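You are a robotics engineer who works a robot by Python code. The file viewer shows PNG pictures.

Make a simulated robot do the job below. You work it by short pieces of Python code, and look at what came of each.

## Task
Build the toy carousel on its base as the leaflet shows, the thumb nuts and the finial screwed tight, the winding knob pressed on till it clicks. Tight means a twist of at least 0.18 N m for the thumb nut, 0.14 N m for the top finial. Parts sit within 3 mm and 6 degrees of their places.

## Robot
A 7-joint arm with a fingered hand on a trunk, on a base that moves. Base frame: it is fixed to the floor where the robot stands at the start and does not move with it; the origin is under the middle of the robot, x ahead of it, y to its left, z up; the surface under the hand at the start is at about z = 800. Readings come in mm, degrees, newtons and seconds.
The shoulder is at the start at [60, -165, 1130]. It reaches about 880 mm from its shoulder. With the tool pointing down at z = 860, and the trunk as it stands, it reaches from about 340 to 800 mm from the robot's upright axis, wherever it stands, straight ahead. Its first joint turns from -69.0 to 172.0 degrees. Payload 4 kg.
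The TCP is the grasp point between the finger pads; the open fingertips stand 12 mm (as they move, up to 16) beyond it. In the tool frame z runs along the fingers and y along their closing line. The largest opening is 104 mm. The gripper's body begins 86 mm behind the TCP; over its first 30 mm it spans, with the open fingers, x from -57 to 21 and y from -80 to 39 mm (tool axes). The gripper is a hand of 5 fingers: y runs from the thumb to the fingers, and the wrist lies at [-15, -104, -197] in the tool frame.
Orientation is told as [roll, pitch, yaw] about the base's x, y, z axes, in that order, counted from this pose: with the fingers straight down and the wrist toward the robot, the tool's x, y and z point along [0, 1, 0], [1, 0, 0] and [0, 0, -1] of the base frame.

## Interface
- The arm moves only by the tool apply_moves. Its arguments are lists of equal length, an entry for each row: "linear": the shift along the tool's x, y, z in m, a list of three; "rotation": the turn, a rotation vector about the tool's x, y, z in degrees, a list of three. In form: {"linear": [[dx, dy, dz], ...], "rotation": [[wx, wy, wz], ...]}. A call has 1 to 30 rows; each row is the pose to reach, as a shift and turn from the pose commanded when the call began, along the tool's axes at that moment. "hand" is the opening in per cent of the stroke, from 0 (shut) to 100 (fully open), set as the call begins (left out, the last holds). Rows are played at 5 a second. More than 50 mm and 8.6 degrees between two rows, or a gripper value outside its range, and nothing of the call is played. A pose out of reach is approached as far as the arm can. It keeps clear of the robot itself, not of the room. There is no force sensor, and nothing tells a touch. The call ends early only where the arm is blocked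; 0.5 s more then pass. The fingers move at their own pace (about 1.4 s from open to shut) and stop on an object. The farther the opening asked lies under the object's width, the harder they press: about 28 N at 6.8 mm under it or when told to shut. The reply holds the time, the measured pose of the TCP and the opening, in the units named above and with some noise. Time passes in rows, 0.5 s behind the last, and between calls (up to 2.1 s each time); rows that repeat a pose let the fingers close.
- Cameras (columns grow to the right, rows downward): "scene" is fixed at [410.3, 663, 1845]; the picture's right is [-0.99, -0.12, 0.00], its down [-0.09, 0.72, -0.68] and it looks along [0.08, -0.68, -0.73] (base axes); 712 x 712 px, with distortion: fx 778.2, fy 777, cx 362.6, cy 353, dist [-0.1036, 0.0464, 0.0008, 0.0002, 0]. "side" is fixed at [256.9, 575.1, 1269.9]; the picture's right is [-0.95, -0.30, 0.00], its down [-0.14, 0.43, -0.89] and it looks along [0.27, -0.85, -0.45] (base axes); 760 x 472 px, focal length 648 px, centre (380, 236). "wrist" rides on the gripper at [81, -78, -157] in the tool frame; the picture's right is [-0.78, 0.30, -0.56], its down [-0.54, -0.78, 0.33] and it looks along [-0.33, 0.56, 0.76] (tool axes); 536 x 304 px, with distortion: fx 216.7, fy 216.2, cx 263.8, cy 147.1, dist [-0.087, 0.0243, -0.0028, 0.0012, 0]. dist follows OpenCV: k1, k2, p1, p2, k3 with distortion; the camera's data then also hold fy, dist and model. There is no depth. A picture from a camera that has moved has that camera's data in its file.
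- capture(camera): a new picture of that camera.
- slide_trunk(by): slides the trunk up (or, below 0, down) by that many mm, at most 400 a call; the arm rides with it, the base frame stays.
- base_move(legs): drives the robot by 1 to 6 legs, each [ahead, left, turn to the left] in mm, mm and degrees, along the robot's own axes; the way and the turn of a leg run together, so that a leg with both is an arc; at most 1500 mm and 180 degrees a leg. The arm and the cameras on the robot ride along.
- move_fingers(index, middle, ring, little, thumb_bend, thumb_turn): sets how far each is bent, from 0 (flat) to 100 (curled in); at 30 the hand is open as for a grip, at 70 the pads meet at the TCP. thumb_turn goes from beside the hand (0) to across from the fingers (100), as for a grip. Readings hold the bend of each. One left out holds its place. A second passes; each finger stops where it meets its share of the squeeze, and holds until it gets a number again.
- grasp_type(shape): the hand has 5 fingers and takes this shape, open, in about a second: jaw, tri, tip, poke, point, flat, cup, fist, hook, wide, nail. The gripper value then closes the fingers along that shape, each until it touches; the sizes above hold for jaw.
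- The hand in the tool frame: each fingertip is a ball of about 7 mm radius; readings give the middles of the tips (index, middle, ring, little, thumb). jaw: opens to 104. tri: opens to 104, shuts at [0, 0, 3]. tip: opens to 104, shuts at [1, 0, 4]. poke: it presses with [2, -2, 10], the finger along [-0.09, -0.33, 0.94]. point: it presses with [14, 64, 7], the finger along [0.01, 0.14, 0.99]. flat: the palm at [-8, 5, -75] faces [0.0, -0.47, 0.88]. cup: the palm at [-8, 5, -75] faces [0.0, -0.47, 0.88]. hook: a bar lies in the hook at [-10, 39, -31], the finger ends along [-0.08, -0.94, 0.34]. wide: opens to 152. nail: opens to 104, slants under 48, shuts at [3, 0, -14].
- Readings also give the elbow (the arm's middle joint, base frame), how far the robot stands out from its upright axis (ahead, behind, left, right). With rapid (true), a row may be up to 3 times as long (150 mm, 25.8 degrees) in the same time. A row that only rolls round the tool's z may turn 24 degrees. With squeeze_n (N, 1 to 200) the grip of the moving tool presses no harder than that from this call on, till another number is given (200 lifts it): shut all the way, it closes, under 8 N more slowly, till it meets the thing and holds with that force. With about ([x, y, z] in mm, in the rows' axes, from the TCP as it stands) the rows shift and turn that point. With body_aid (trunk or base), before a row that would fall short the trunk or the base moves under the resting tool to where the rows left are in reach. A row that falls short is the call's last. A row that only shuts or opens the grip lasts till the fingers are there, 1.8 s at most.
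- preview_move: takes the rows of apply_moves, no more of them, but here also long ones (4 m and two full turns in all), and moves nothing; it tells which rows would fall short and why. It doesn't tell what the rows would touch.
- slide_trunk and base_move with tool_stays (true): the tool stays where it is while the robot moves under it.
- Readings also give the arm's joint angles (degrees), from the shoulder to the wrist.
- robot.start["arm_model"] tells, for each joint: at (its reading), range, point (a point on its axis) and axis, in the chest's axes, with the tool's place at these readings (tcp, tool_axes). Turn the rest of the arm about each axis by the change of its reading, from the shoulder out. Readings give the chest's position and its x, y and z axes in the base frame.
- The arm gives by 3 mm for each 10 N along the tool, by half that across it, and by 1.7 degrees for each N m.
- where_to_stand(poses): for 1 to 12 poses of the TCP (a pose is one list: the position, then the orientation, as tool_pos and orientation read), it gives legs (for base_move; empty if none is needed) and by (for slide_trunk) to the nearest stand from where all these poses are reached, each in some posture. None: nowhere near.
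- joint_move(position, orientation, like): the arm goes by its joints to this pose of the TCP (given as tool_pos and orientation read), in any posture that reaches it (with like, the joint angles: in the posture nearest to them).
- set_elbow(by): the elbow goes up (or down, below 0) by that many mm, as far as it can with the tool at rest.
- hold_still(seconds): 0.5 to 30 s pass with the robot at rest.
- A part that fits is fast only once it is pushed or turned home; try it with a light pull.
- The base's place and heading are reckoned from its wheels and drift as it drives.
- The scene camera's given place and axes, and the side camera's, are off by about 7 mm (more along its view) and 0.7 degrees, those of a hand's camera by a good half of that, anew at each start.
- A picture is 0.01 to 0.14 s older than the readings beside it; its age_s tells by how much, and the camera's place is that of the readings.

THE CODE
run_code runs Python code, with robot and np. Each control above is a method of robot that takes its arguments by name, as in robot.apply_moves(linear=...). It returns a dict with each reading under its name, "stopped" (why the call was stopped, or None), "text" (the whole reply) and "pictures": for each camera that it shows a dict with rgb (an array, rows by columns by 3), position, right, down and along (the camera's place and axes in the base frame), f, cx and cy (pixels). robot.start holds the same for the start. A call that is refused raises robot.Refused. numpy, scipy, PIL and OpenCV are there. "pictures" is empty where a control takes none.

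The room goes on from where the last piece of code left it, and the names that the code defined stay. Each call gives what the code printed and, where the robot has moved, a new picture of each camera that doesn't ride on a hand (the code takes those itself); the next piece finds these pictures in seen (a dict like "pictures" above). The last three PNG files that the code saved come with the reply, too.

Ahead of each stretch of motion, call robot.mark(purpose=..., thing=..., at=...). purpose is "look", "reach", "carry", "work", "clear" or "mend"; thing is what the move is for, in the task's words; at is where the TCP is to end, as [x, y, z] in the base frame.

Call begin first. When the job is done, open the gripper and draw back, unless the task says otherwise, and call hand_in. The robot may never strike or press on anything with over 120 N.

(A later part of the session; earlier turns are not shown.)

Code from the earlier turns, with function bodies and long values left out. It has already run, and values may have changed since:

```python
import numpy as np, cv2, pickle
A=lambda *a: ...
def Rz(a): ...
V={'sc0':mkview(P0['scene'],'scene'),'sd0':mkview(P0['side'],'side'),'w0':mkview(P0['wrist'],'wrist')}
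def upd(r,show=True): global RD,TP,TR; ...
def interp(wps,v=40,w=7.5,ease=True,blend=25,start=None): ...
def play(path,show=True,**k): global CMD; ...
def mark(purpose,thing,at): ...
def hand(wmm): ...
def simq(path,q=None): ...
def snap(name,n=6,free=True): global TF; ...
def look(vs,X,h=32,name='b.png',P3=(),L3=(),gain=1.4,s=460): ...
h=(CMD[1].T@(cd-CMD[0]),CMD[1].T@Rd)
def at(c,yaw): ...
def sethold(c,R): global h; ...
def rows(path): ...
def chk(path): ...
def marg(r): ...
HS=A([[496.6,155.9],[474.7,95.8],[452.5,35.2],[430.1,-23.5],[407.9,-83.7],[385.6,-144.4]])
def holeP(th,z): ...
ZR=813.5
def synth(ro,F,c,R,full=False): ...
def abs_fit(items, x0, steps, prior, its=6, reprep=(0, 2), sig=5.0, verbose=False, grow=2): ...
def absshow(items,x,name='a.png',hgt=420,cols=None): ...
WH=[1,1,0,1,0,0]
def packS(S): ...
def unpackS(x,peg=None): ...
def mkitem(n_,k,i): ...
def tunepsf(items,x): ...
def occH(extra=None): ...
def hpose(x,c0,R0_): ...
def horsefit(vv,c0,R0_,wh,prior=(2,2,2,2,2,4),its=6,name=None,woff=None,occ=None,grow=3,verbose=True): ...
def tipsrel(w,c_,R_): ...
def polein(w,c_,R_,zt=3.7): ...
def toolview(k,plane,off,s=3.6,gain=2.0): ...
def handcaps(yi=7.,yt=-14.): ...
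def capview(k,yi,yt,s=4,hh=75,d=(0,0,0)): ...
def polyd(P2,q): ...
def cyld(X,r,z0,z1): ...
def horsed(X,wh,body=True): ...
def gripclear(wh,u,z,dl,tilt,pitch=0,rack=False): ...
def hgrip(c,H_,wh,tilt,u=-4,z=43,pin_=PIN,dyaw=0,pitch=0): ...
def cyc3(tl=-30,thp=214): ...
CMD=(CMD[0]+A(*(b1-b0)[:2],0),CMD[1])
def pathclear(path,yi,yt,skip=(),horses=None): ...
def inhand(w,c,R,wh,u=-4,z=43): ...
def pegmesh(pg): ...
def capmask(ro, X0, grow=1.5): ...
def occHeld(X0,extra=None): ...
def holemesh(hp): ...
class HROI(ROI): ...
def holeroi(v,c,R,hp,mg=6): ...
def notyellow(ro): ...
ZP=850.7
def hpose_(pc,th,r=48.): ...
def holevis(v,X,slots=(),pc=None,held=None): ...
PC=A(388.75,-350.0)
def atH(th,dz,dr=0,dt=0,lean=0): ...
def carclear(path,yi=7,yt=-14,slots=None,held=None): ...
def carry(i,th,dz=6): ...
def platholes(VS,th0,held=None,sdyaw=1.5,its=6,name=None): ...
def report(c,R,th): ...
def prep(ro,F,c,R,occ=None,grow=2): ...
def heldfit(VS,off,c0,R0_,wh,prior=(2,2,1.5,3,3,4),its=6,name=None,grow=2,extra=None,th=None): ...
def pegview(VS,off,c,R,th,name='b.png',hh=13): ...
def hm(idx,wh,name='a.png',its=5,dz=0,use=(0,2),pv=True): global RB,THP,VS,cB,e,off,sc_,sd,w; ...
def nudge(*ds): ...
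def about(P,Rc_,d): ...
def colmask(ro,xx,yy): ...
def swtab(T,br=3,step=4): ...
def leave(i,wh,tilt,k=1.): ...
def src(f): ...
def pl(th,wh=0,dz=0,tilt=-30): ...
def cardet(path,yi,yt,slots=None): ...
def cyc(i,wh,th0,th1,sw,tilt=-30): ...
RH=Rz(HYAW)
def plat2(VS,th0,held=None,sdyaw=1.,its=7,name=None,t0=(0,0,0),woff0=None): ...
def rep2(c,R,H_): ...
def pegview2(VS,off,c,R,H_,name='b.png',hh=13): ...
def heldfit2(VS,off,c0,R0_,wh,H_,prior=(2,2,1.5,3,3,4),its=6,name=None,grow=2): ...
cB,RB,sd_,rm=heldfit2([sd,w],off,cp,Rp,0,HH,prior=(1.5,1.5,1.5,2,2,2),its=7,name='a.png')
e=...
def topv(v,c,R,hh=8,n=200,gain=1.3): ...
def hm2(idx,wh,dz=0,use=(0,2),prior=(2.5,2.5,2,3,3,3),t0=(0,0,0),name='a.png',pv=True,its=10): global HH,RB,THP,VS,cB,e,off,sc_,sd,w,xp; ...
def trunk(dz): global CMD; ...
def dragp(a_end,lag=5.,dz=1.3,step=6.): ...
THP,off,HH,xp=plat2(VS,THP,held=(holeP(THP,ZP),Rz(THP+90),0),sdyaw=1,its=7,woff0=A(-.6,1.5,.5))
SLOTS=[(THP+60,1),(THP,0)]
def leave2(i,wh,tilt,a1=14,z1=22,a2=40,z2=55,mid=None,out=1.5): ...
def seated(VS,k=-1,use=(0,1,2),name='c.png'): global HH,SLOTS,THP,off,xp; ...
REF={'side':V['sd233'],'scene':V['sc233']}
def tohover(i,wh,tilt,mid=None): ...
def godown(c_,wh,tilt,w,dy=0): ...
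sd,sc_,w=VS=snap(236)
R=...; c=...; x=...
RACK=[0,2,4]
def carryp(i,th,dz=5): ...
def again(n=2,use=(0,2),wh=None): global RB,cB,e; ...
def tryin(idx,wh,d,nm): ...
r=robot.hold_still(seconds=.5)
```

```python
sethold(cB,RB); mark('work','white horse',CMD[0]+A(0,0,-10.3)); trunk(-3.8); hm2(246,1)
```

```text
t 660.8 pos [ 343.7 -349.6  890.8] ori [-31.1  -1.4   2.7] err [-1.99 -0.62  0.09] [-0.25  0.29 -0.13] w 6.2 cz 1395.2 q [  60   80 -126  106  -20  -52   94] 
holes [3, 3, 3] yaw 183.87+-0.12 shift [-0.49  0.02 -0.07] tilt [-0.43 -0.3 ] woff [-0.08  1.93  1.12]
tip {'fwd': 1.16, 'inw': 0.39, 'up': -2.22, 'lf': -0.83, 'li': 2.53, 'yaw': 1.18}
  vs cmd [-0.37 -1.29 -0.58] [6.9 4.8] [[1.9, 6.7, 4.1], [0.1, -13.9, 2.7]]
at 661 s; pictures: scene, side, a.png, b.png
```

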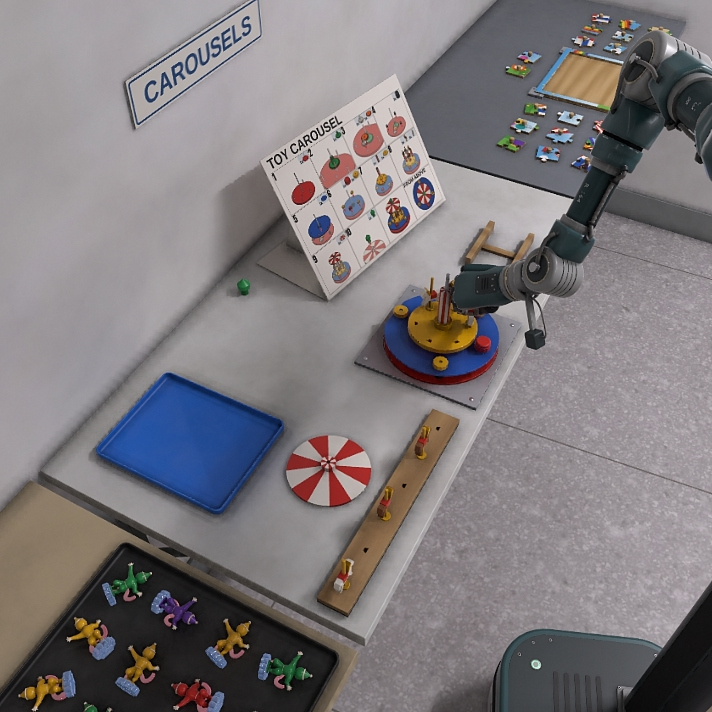

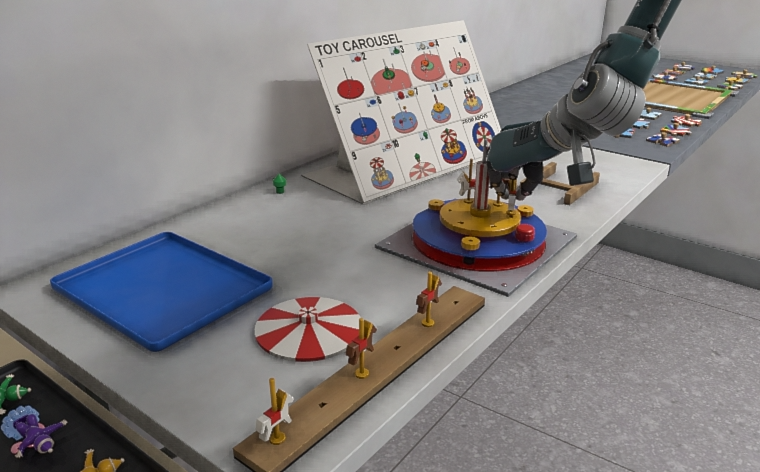

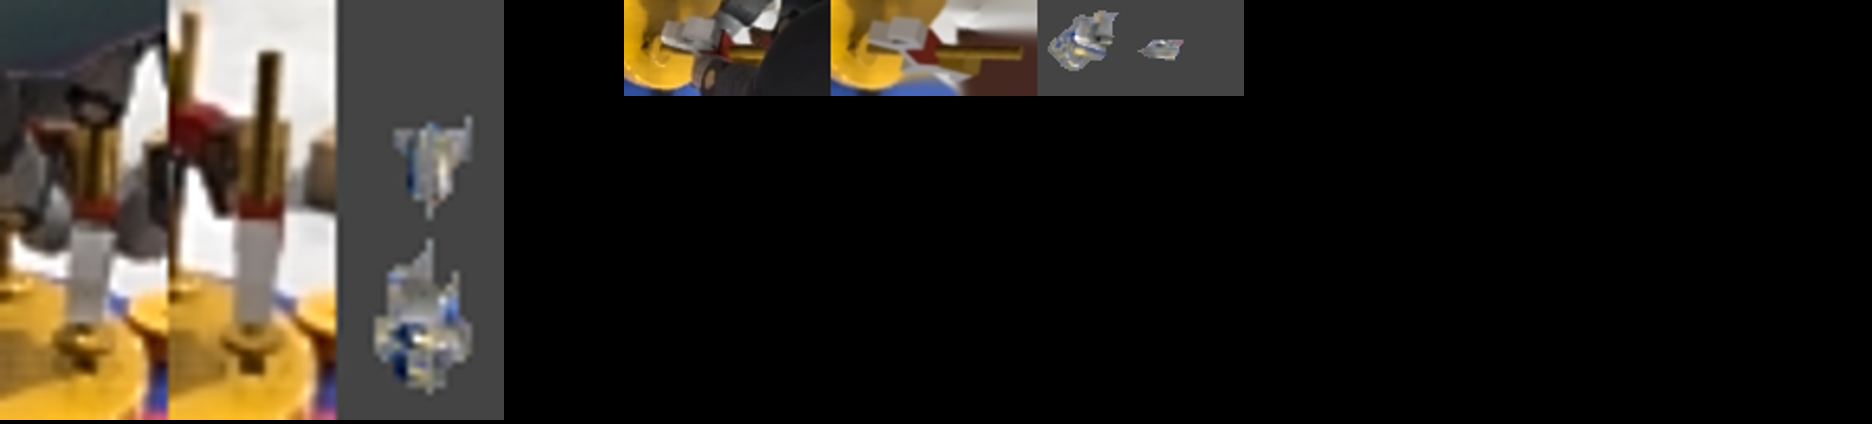

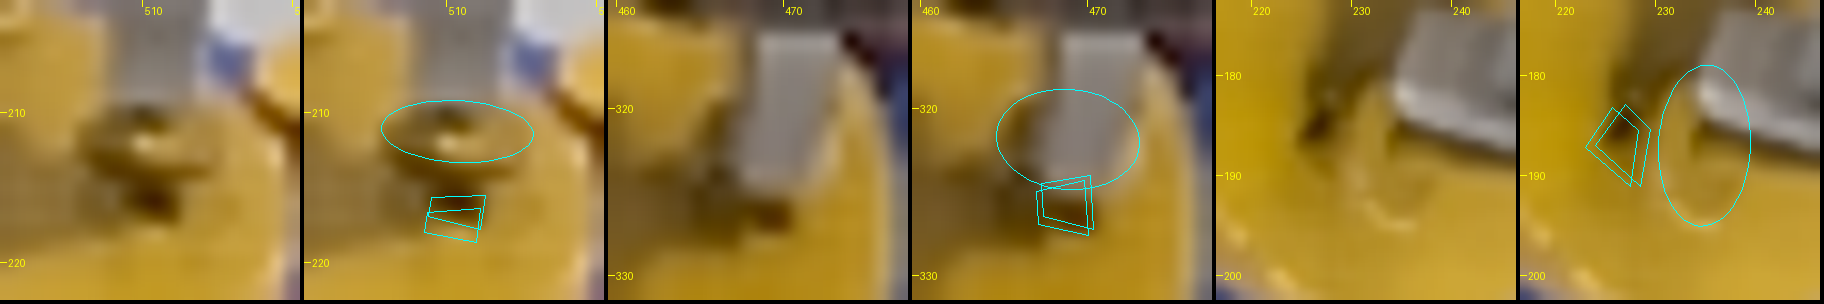

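```python
sethold(cB,RB); p=[atH(THP,-3,-.3,.8,1.6),atH(THP,-5,-.2,.8,.8),atH(THP,-7.2,-.2,.8,.3),atH(THP,-8.9,-.2,.8,.3)]; chk(p); play(p); hm2(247,1,dz=-1)
for a in (68,72): p=dragp(a,lag=5); print(a,len(p),marg(simq(p)),robot.preview_move(**rows(p))['text'][:150],carclear(p,7,-14,slots=[]))
```

```text
t 661.8 pos [ 343.2 -349.9  886.8] ori [-30.4  -3.1   1.4] err [-1.55 -0.65  2.13] [-0.14  0.37 -0.24] w 7.5 cz 1395.2 q [  58   79 -125  105  -22  -53   98] 
holes [3, 3, 3] yaw 183.37+-0.11 shift [-0.5   0.18  0.15] tilt [-0.35 -0.43] woff [-1.14  2.09  1.46]
tip {'fwd': 0.61, 'inw': 0.96, 'up': -8.24, 'lf': -1.02, 'li': 0.86, 'yaw': -1.75}
  vs cmd [0.29 0.99 0.5 ] [7.  4.6] [[1.9, 6.7, 4.1], [1.0, -15.1, 2.4]]
68 18 (array([99, 63,  1, 40, 26, 63,  2]), np.float64(0.04), array([  71,   74, -146,   66, -138,  -48,  170])) every row is in reach
fingertips at the last pose, as now bent (base frame): [[374.0, -385.0, 883.0], [349.0, -390.0, 938.0], [358.0, -397.0, 953.0],  [8, 7, 7, 6, 6, 6, 6, 6, 6, 6, 6, 6, 6, 6, 6, 6, 7, 8]
72 18 (array([100,  63,   1,  40,  23,  63,   0]), np.float64(0.05), array([  69,   73, -146,   63, -141,  -51,  171])) every row is in reach
fingertips at the last pose, as now bent (base frame): [[376.0, -386.0, 883.0], [352.0, -393.0, 938.0], [361.0, -399.0, 953.0],  [8, 7, 7, 6, 6, 6, 6, 6, 6, 6, 6, 6, 6, 6, 6, 6, 7, 8]
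at 662 s; pictures: scene, side, a.png, b.png
```

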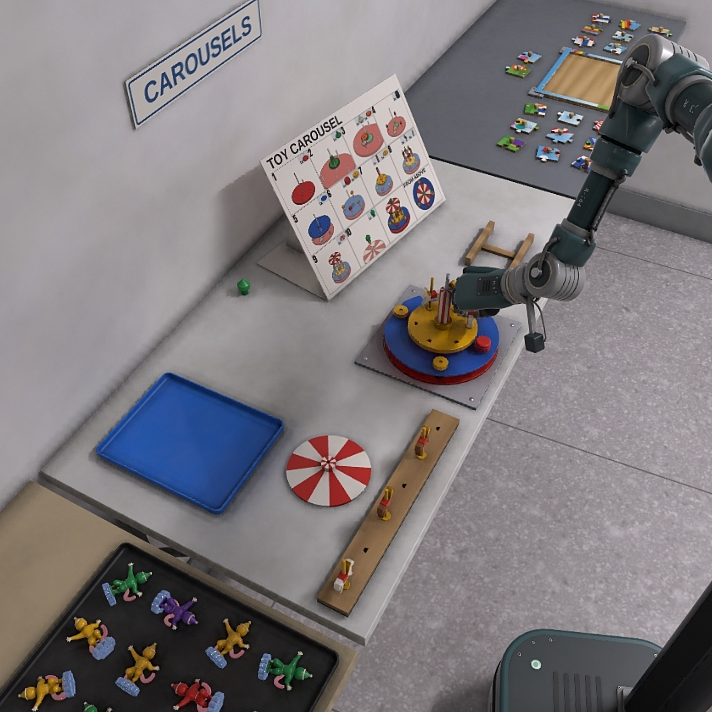

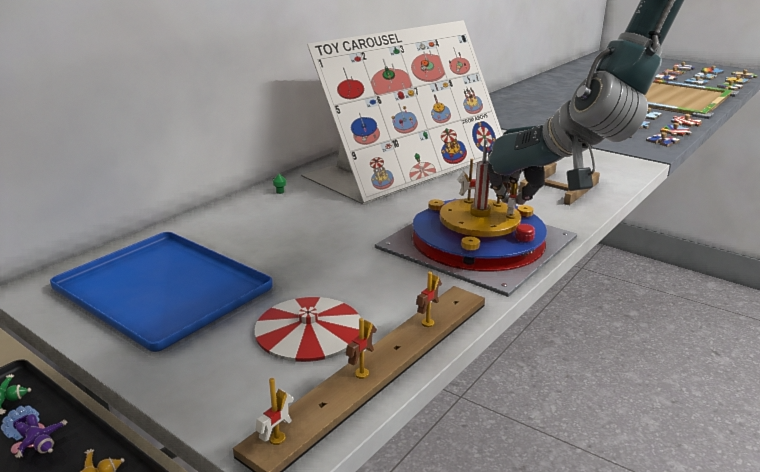

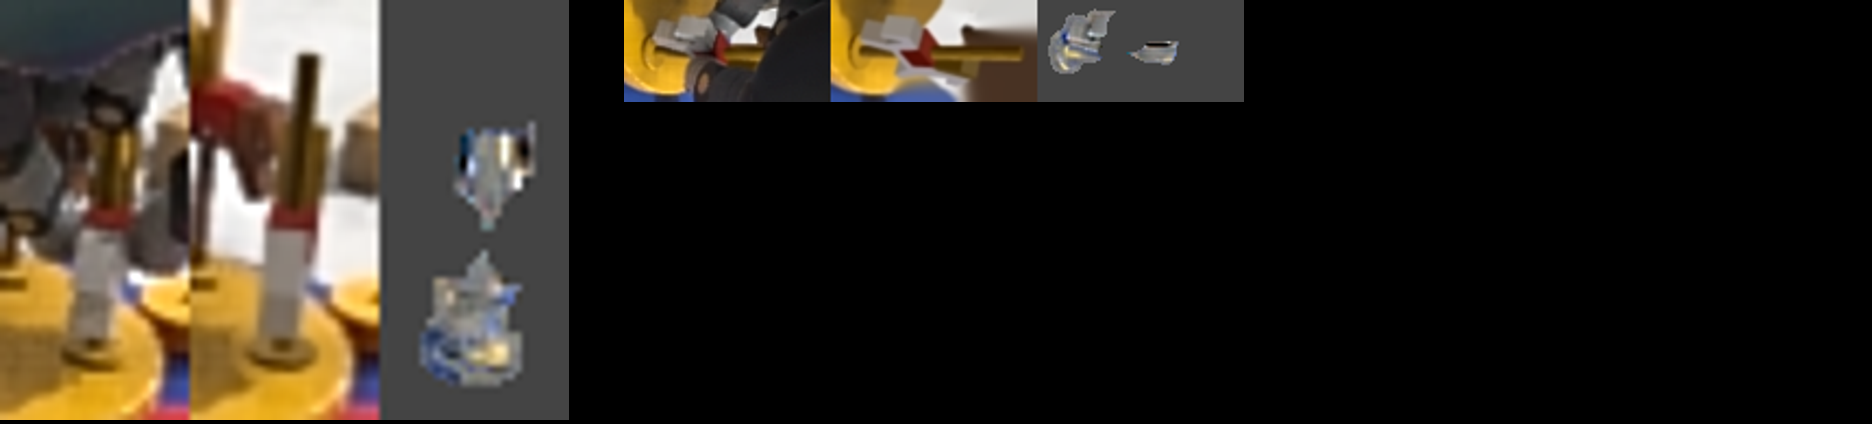

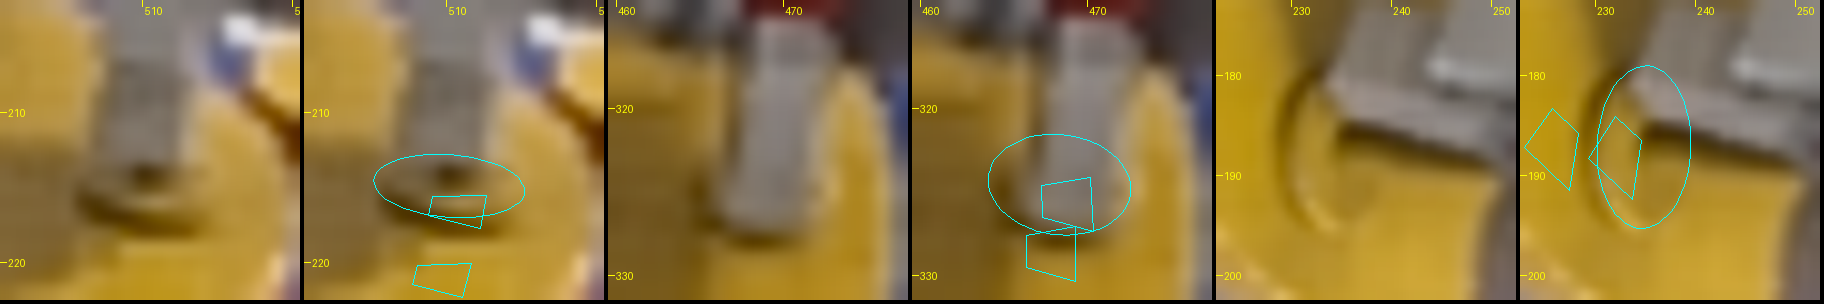

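```python
p=dragp(74,lag=5,dz=.5); print(robot.preview_move(**rows(p))['text'][:150]); chk(p); mark('work','platform',p[-1][0]); play(p)
def afterdrag(idx,a,wh):
    global THP,SLOTS,REF,VS,sd,sc_,w,off,HH,xp
    th=THP+a; SLOTS=[(t+a,w_) for t,w_ in SLOTS]; REF={}; VS=snap(idx); sd,sc_,w=VS; th0=th
    for sy in (4,1):
        th,off,HH,xp=plat2(VS,th,held=(holeP(th,ZP),Rz(th+90),wh),sdyaw=sy,its=7,woff0=A(-.3,1.5,.7))
    SLOTS=[(t+th-th0,w_) for t,w_ in SLOTS]; THP=th; c,R=HH
    for k in range(2): c,R,sd_,rm=heldfit2([w],off,c,R,wh,HH,prior=(.7,.7,.5,4,4,4),its=6,name='c.png')
    rep2(c,R,HH); print(rm,w['tips'][[0,4]].tolist()); look(VS,holeP(THP,880),55,'b.png'); SLOTS=SLOTS+[(THP,wh)]
afterdrag(248,71,1); print(SLOTS)
```

```text
every row is in reach
fingertips at the last pose, as now bent (base frame): [[377.0, -386.0, 882.0], [354.0, -394.0, 937.0], [363.0, -400.0, 953.0], 
t 666.0 pos [ 375.2 -393.8  885.5] ori [-30.1  -3.5  75.4] err [-1.86 -0.77  0.63] [ 0.07  0.16 -0.22] w 3.7 cz 1392.5 q [  71   73 -147   63 -143  -52  172] 
holes [3, 3, 3] yaw 254.35+-0.12 shift [-0.26 -0.1   0.07] tilt [-0.05 -0.02] woff [0.47 1.74 0.89]
holes [3, 3, 3] yaw 254.30+-0.12 shift [-0.27 -0.13  0.02] tilt [ 0.04 -0.04] woff [0.1  1.49 1.2 ]
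tip {'fwd': -0.35, 'inw': 0.28, 'up': -8.76, 'lf': 2.31, 'li': -0.71, 'yaw': 5.14}
[np.float64(4.905522815848907)] [[1.5, 2.1, 3.2], [-0.1, -11.9, 2.1]]
[(np.float64(374.7743773631979), 1), (np.float64(314.7743773631979), 0), (np.float64(254.3020463918472), 1)]
at 666 s; pictures: scene, side, c.png, b.png
```

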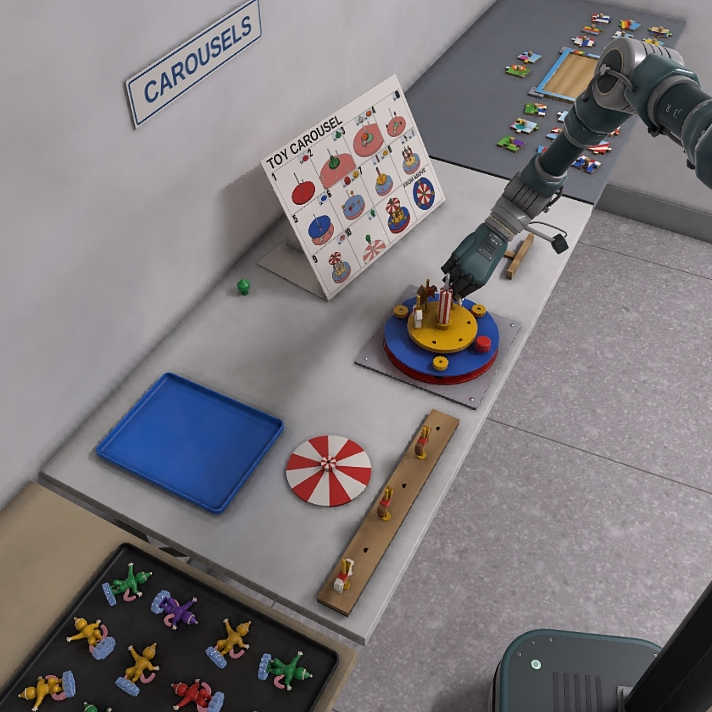

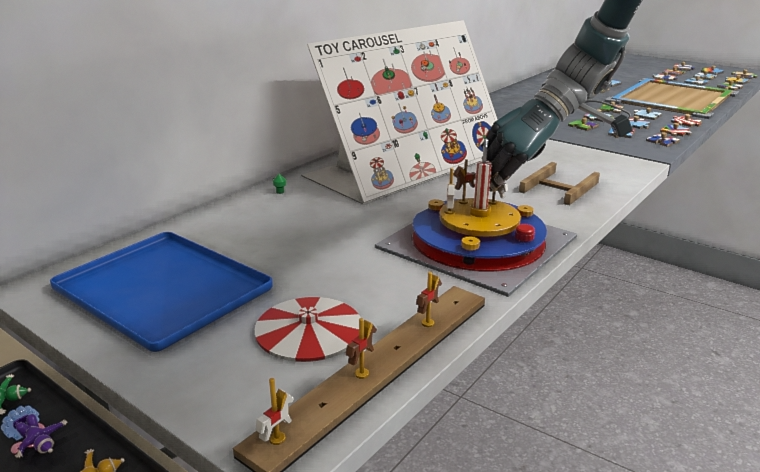

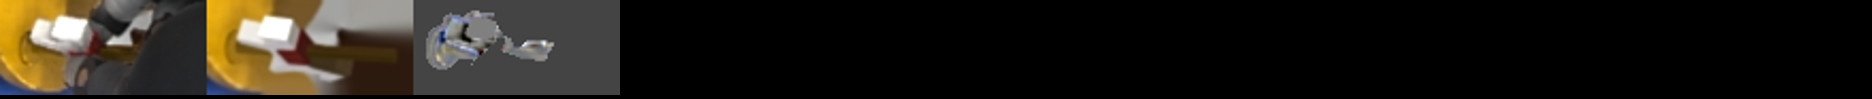

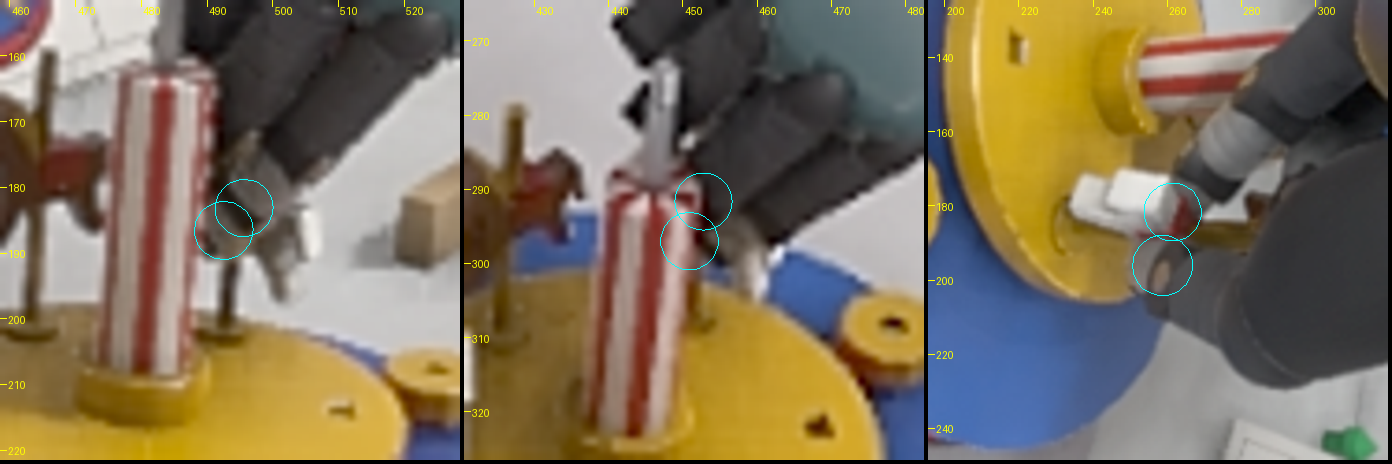

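```python
SLOTS=[(THP+120,1),(THP+60,0),(THP,1)]
o1,p,G=leave2(4,0,-30,14,22,40,55,out=2.6); print(len(p),carclear([o1]+p,17,-18.2)); print(marg(simq([o1]+p))); chk([o1]+p)
mark('clear','white horse',p[5][0]); play([o1,o1]+p[:6],hand=hand(20)); VS=snap(249); seated(VS); REF={'side':V['sd249'],'scene':V['sc249']}
p,G=tohover(4,0,-30); print(carclear(p,19.5,-20.7)); chk(p); mark('reach','brown horse',G[0]); play(p,hand=hand(25))
sd,sc_,w=VS=snap(250)
c_,R_,_=horsefit([w],A(*HS[4],ZR),RH,0,prior=(3,3,1,0,0,0),name='a.png'); print(np.round(w['T'][0]-CMD[0],2))
look([V[k+'249'] for k in ('sd','sc','w')],A(*PC,885),75)
```

```text
16 [-1, 3, 6, 6, 7, 10, 15, 33, 64, 91, 100, 105, 74, 46, 30, 15, 12]
(array([83, 49,  0, 17, 22, 18,  0]), np.float64(0.05), array([  61,   32, -116,  101,   25,  -96,  103]))
t 668.9 pos [ 340.5 -363.3  946.6] ori [-30.1  -2.8  31.9] err [-2.08 -1.36  2.69] [-0.04  0.11  0.14] w 23.7 cz 1396.7 q [  84   98 -141  106  -60  -18  100] 
holes [3, 3, 3] yaw 194.00+-0.10 shift [-0.29 -0.14 -0.06] tilt [-0.01 -0.03] woff [0.26 1.31 0.78]
tip {'fwd': 0.4, 'inw': 0.38, 'up': -7.89, 'lf': -0.3, 'li': -0.29, 'yaw': 0.69}
[19, 43, 73, 97, 100, 99, 70, 45, 31, 17, 14]
t 672.1 pos [412.5 -67.8 881.5] ori [-30.2   0.1 -21. ] err [-1.89  0.45 -0.12] [-0.15  0.16 -0.1 ] w 26.8 cz 1396.8 q [  53   34 -106  101   18  -99   97] 
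horse [404.32 -82.74 813.05] lean [0. 0.] yaw -110.9 sd [0.03 0.12 0.09 0.   0.   0.  ]  [3.5]
[-0.35  0.06  0.36]
at 672 s; pictures: scene, side, c.png, a.png, b.png
```

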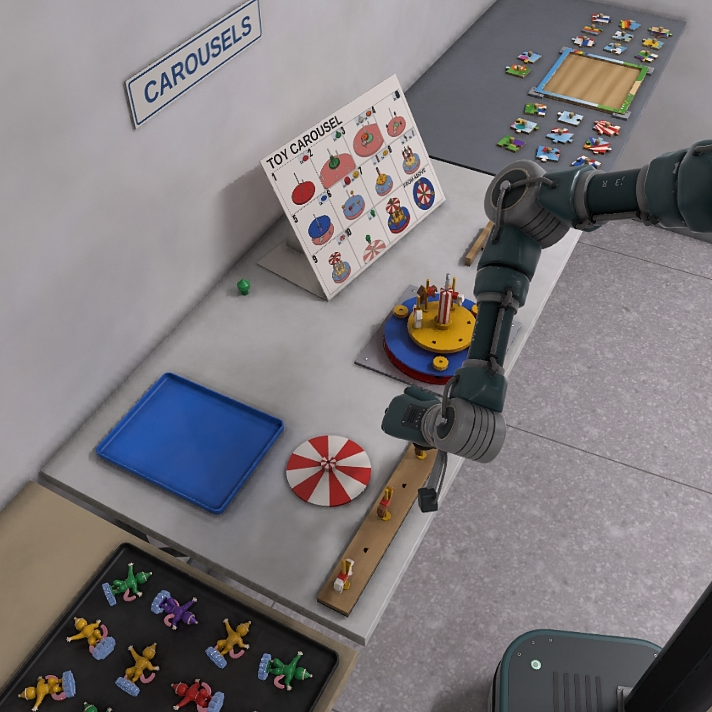

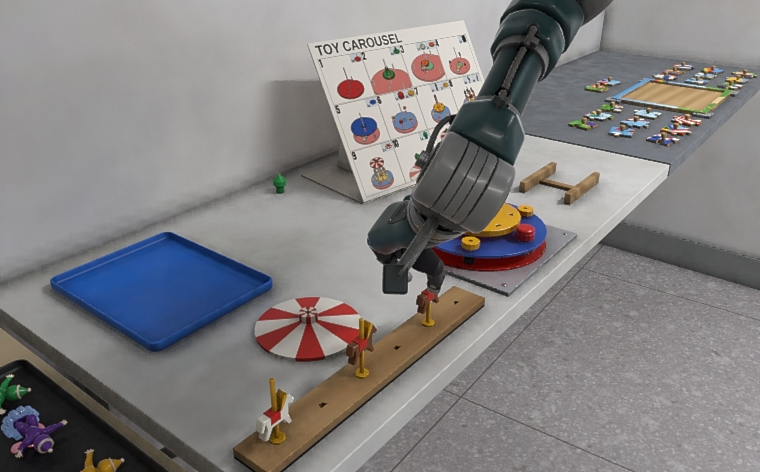

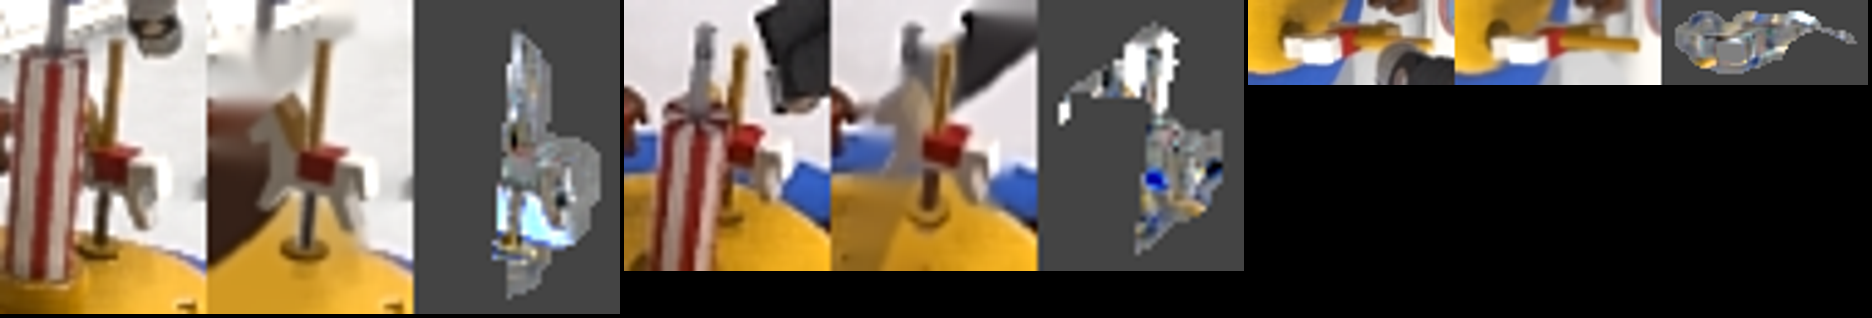

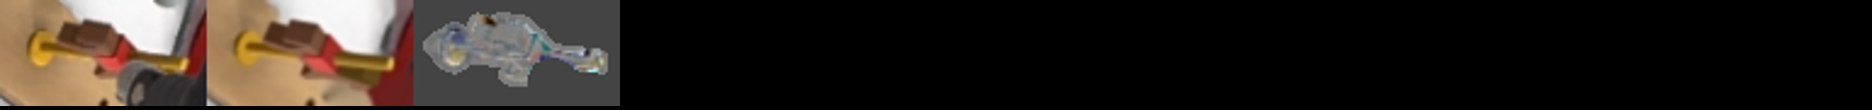

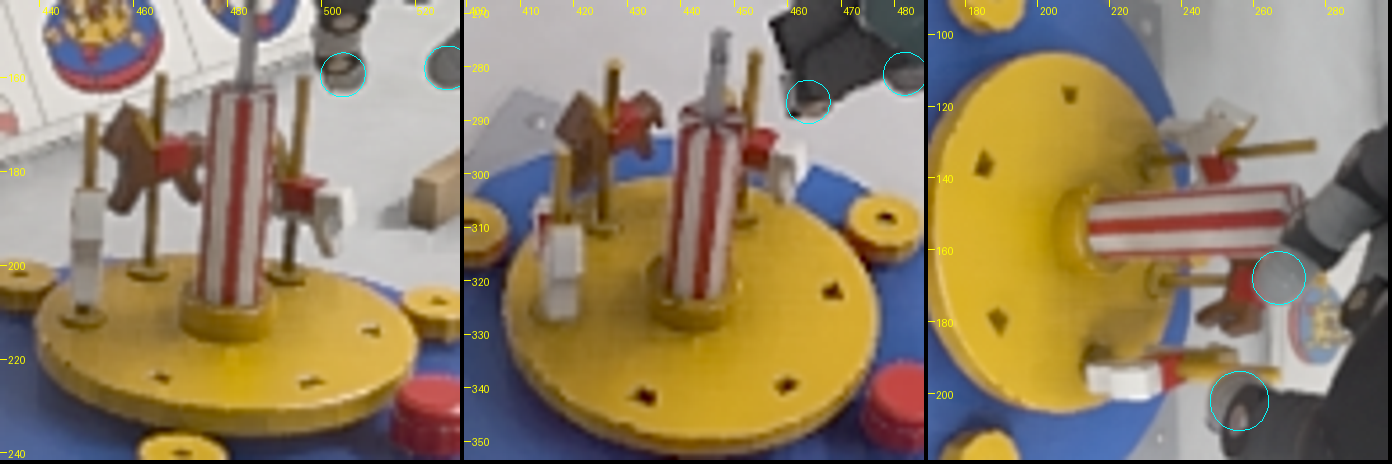

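```python
G,p=godown(c_,0,-30,w,dy=0); G=(G[0]+.8*G[1][:,2],G[1]); p[-1]=G; print(pathclear(p,19.5,-20.7)); chk(p)
play(p); sd,sc_,w=VS=snap(251)
c_,R_,_=horsefit([w],A(*HS[4],ZR),RH,0,prior=(3,3,1,0,0,0),name='a.png',occ=occHeld(A(*HS[4],ZR+43))); print(inhand(w,c_,R_,0))
```

```text
5.0
t 673.4 pos [407.9 -79.1 857.3] ori [-30.3   0.2 -21. ] err [-1.39  0.86  0.  ] [-0.21  0.29 -0.1 ] w 26.8 cz 1397.5 q [  52   34 -108   98   17  -95   99] 
horse [404.21 -82.55 814.18] lean [0. 0.] yaw -110.9 sd [0.04 0.15 0.11 0.   0.   0.  ]  [3.7]
[-0.1 -3.3  0.4]
at 673 s; pictures: scene, side, a.png
```

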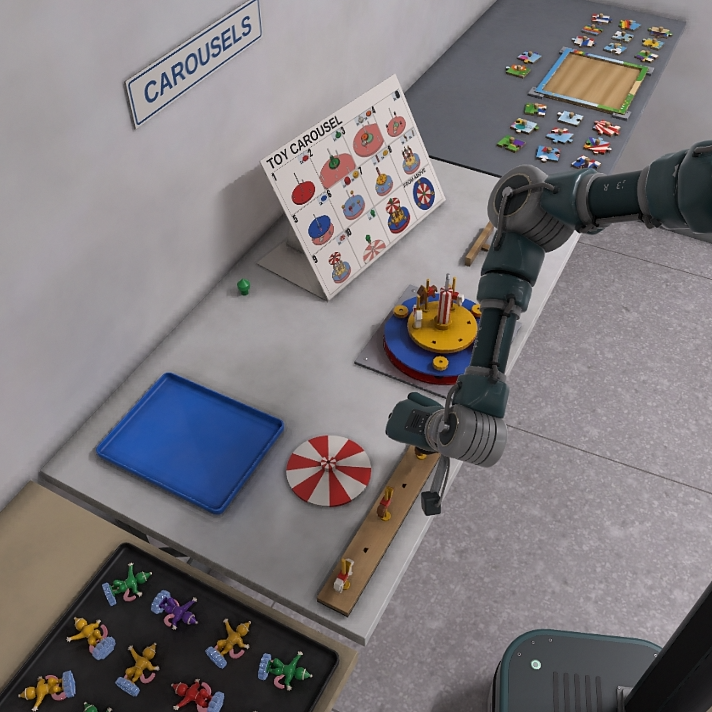

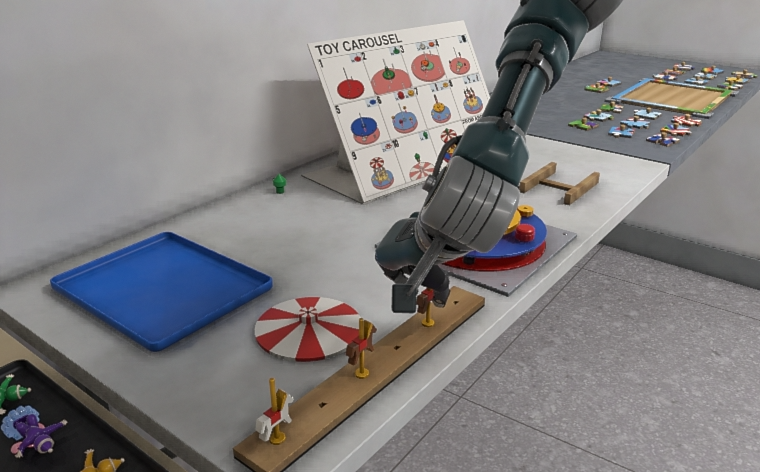

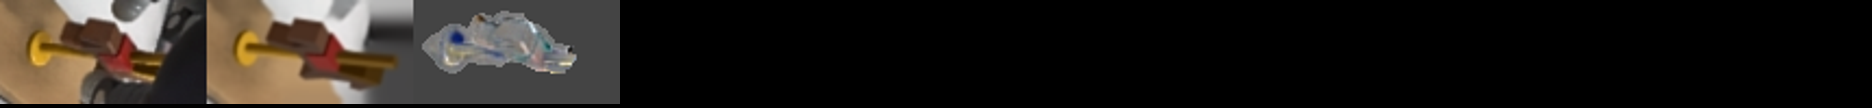

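```python
def pick(i,wh,idx,nm):
    global c,R,x,sd,sc_,w,VS,RACK
    play([CMD],hand=0,squeeze_n=9); print(RD['fingertips'][0],RD['fingertips'][4])
    mark('carry',nm,holeP(THP,894-11*wh))
    p=[(CMD[0]+A(0,0,z),CMD[1]) for z in (2,5,9,16,24)]; chk(p); play(p)
    sd,sc_,w=VS=snap(idx); print(RD['fingertips'][0],RD['fingertips'][4])
    c,R=A(*HS[i],ZR+23),RH; X0=c+A(0,0,43-12*wh)
    for _ in range(2): c,R,x=horsefit([sd,w],c,R,wh,prior=(3,3,2,4,4,5),its=6,name='a.png',woff=(1.2,1.2,1.),occ=occHeld(X0))
    print(inhand(w,c+x[6:],R,wh)); look(VS,c+A(0,0,25),50); RACK=[k for k in RACK if k!=i]
    for k in RACK: print(k,HS[k],end=' '); horsefit([sd],A(*HS[k],ZR),RH,WH[k],prior=(4,4,.05,0,0,0),its=5,occ=lambda ro:np.zeros(ro.im.shape[:2],bool))
    sethold(c+x[6:]-(w['T'][0]-CMD[0]),R); print(h)
pick(4,0,252,'brown horse')
p=carryp(4,THP); print(len(p),carclear(p,8,-15,held=0)); print(marg(simq(p))); chk(p)
```

```text
t 674.9 pos [407.8 -79.3 857.8] ori [-30.3   0.1 -21. ] err [-1.49  0.66  0.5 ] [-0.24  0.2  -0.1 ] w 8.1 cz 1397.5 q [  52   34 -108   98   17  -96   99] 
[1.2, 10.3, 3.1] [-0.3, -11.2, 3.3]
t 676.3 pos [408.  -79.5 880.1] ori [-30.2   0.2 -21. ] err [-1.29  0.46 -1.2 ] [-0.12  0.26 -0.1 ] w 6.8 cz 1397.5 q [  53   36 -107  102   17  -98   98] 
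[0.9, 8.3, 3.8] [-0.3, -11.2, 3.3]
horse [404.26 -82.71 838.65] lean [ 3.54 -1.6 ] yaw -110.6 sd [0.09 0.27 0.17 0.12 0.16 0.28] woff [ 0.38  0.32 -0.54] [4.8 5. ]
horse [404.37 -83.06 838.51] lean [ 3.75 -1.7 ] yaw -110.2 sd [0.08 0.24 0.16 0.11 0.17 0.28] woff [ 0.26  0.6  -0.45] [5. 5.]
[ 0.  -0.1  0.1]
0 [496.3 156.3] horse [496.55 155.7  813.49] lean [0. 0.] yaw -110.9 sd [0.03 0.05 0.04 0.   0.   0.  ]  [4.5]
2 [450.9  35.8] horse [450.58  35.96 813.49] lean [0. 0.] yaw -110.9 sd [0.03 0.06 0.04 0.   0.   0.  ]  [4.]
(array([18.2 , -3.14, 39.12]), array([[-0.86,  0.05, -0.5 ],
       [ 0.01,  1.  ,  0.07],
       [ 0.5 ,  0.06, -0.86]]))
13 [89, 106, 133, 116, 97, 82, 72, 60, 52, 43, 35, 15, 5]
(array([105,  53,  18,  15, 128,   9,  72]), np.float64(0.05), array([  63,   85, -129,  105,  -34,  -41,   97]))
at 676 s; pictures: scene, side, a.png, b.png
```

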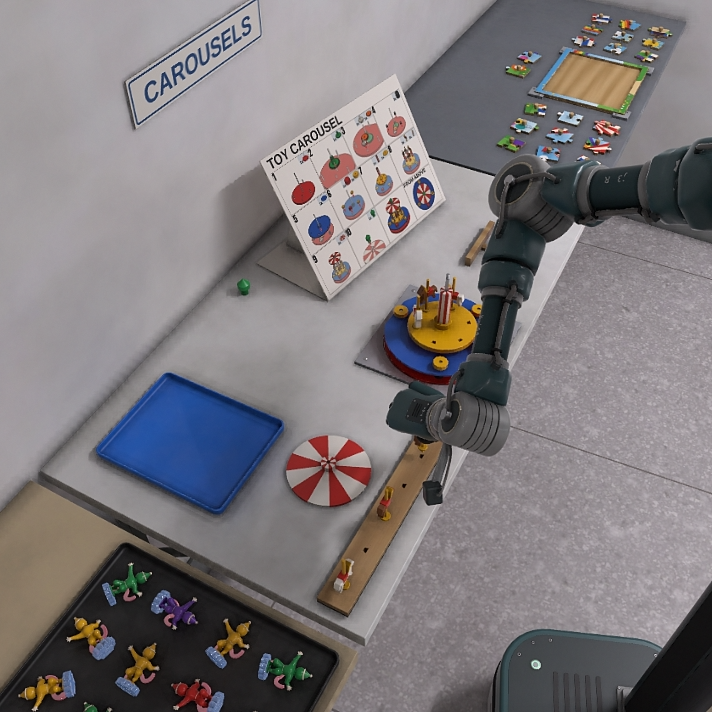

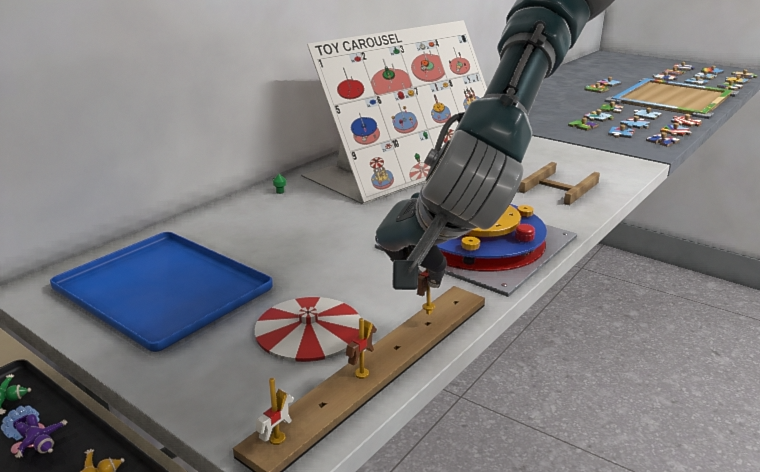

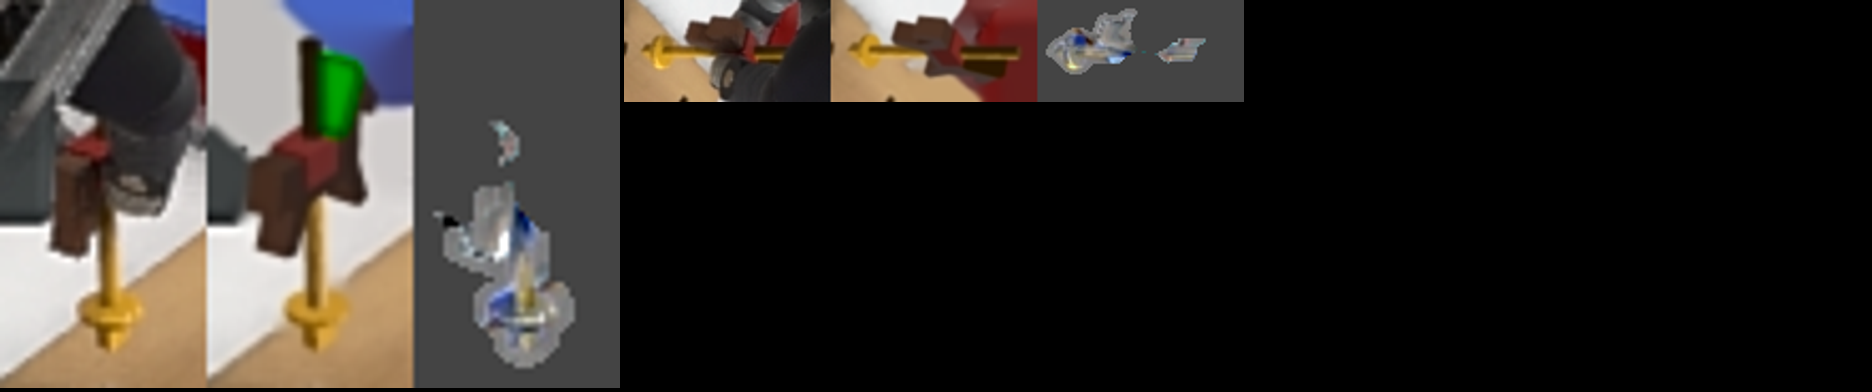

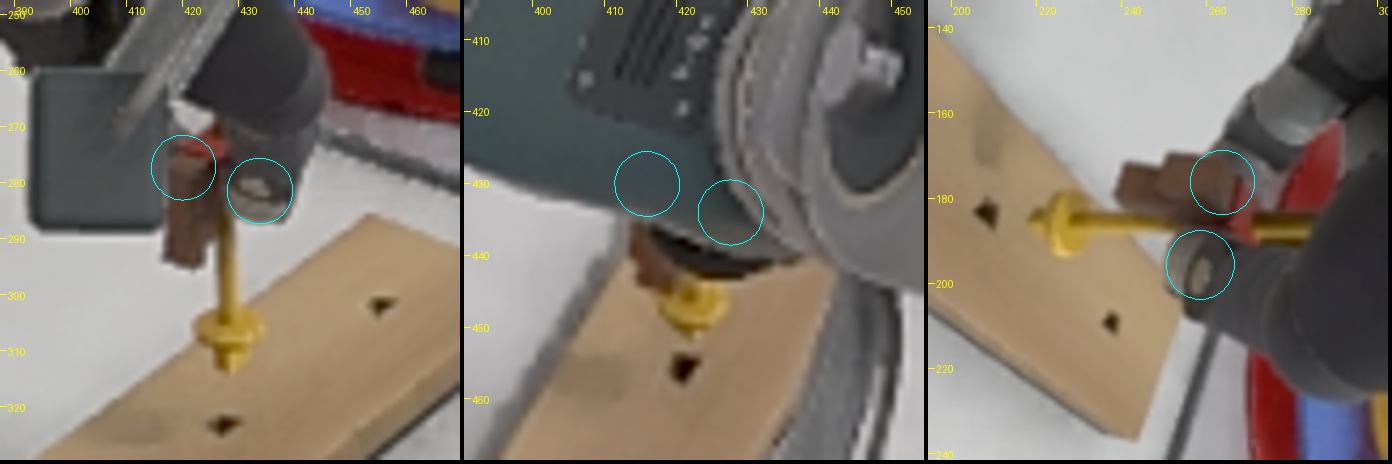

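```python
def carryp(i,th,dz=4.5):
    c0=A(*HS[i],0); wp=[at(c0+A(-14,4,880),-110),at(c0+A(-50,-50,905),-108)]
    if i<4: wp.append(at(A(362,-90,912),-100))
    return interp(wp+[at(A(335,-215,917),-90),atH(th,46,16),atH(th,22,1,-.5),atH(th,dz,-1,-1,1.5)],v=38,w=6,blend=18)
p=carryp(4,THP); print(len(p),carclear(p,8,-15,held=0)); chk(p); play(p+[p[-1]]); hm2(253,0); again(2,wh=0)
```

```text
13 [89, 106, 133, 115, 97, 82, 71, 60, 51, 43, 35, 14, 4]
t 679.7 pos [ 340.1 -357.2  909.4] ori [-30.3  -2.5  13. ] err [-3.25 -1.02  2.54] [-0.06  0.1  -0.31] w 6.8 cz 1395.8 q [  57   86 -123  107  -33  -41   94] 
holes [2, 2, 2] yaw 194.01+-0.17 shift [-0.18 -0.15  0.12] tilt [-0.04  0.34] woff [0.34 2.23 1.01]
tip {'fwd': -1.41, 'inw': -2.36, 'up': 6.85, 'lf': 0.06, 'li': 1.83, 'yaw': 0.91}
  vs cmd [-3.49 -0.48  2.49] [4.7 4.6] [[0.9, 8.3, 3.8], [0.5, -11.6, 2.0]]
[4.75 4.68] [0.06 0.11 0.08] tip {'fwd': -1.65, 'inw': -2.39, 'up': 6.92, 'lf': 0.21, 'li': 1.89, 'yaw': 1.42}
[4.68 4.87] [0.05 0.1  0.07] tip {'fwd': -1.71, 'inw': -2.39, 'up': 7.0, 'lf': 0.22, 'li': 1.85, 'yaw': 1.38}
at 680 s; pictures: scene, side, a.png, b.png
```

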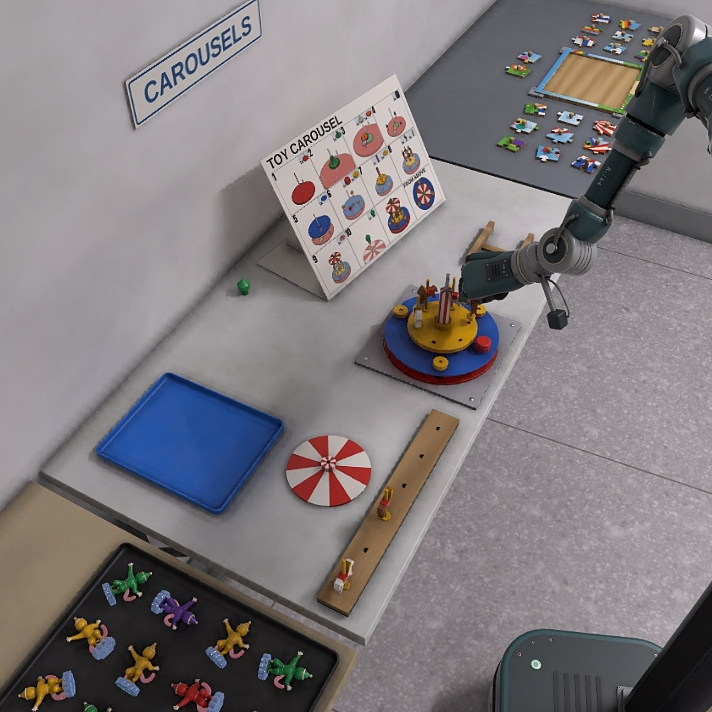

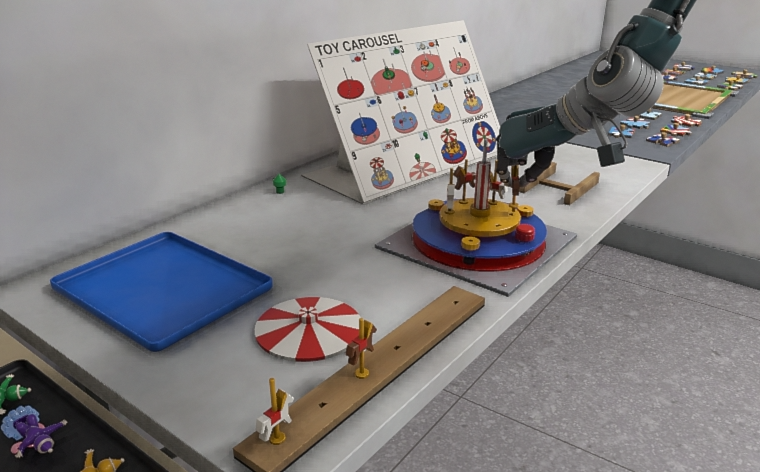

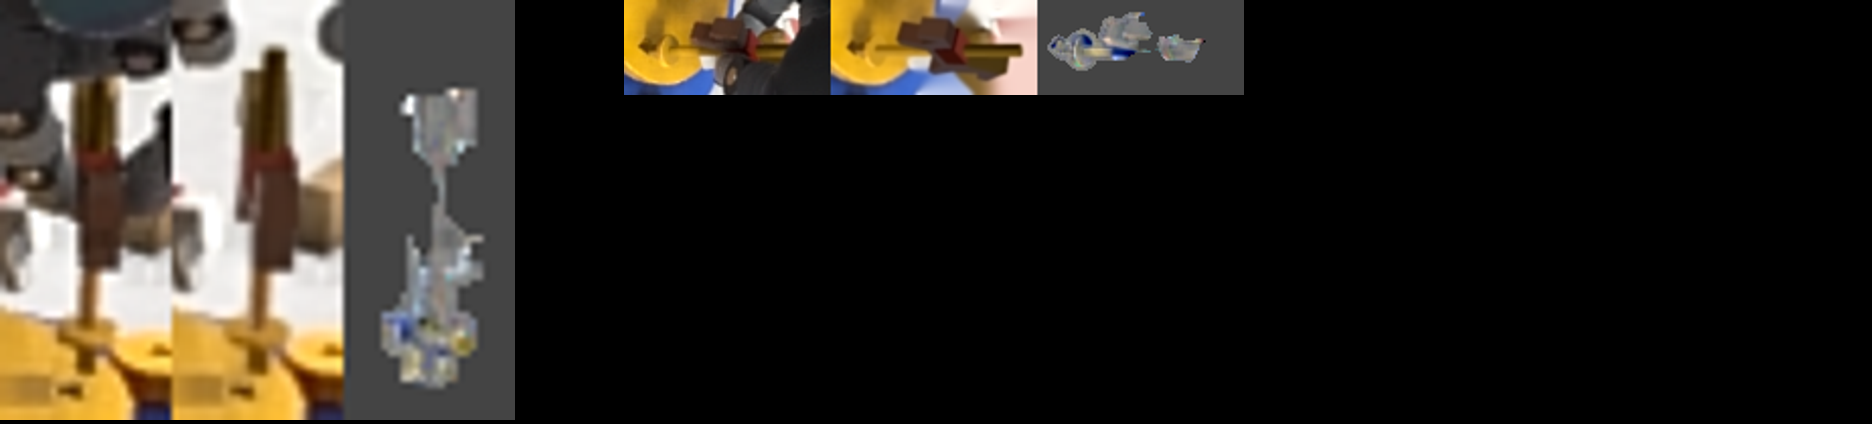

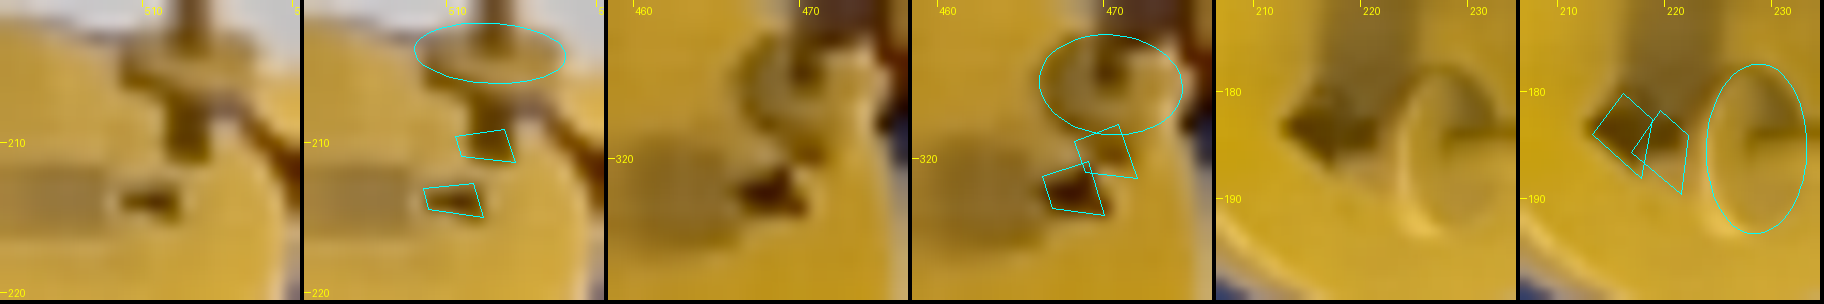

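```python
Rh=Rz(THP+90); sethold(cB,RB); T=atH(THP,2.4,-.2,0,1.9); p=interp([T],v=4,w=3); print(len(p),carclear(p,8,-12,held=0)); play(p); hm2(254,0); again(1,wh=0)
```

```text
3 [6, 3, 2]
t 680.4 pos [ 345.5 -357.3  903.2] ori [-30.2  -2.5  12.2] err [-1.09 -0.04  1.08] [-0.03  0.1   0.28] w 6.8 cz 1395.8 q [  57   85 -122  106  -32  -42   95] 
holes [2, 2, 2] yaw 194.42+-0.19 shift [ 0.09  0.04 -0.06] tilt [-0.18 -0.06] woff [-1.02  1.63  1.62]
tip {'fwd': -0.07, 'inw': 2.39, 'up': 1.33, 'lf': -0.63, 'li': 1.97, 'yaw': -1.39}
  vs cmd [ 2.23  0.41 -1.29] [6.9 4.9] [[0.9, 8.3, 3.8], [0.5, -11.6, 2.0]]
[6.43 4.87] [0.06 0.11 0.09] tip {'fwd': -0.39, 'inw': 2.36, 'up': 1.31, 'lf': -0.35, 'li': 1.98, 'yaw': -1.17}
at 680 s; pictures: scene, side, a.png, b.png
```

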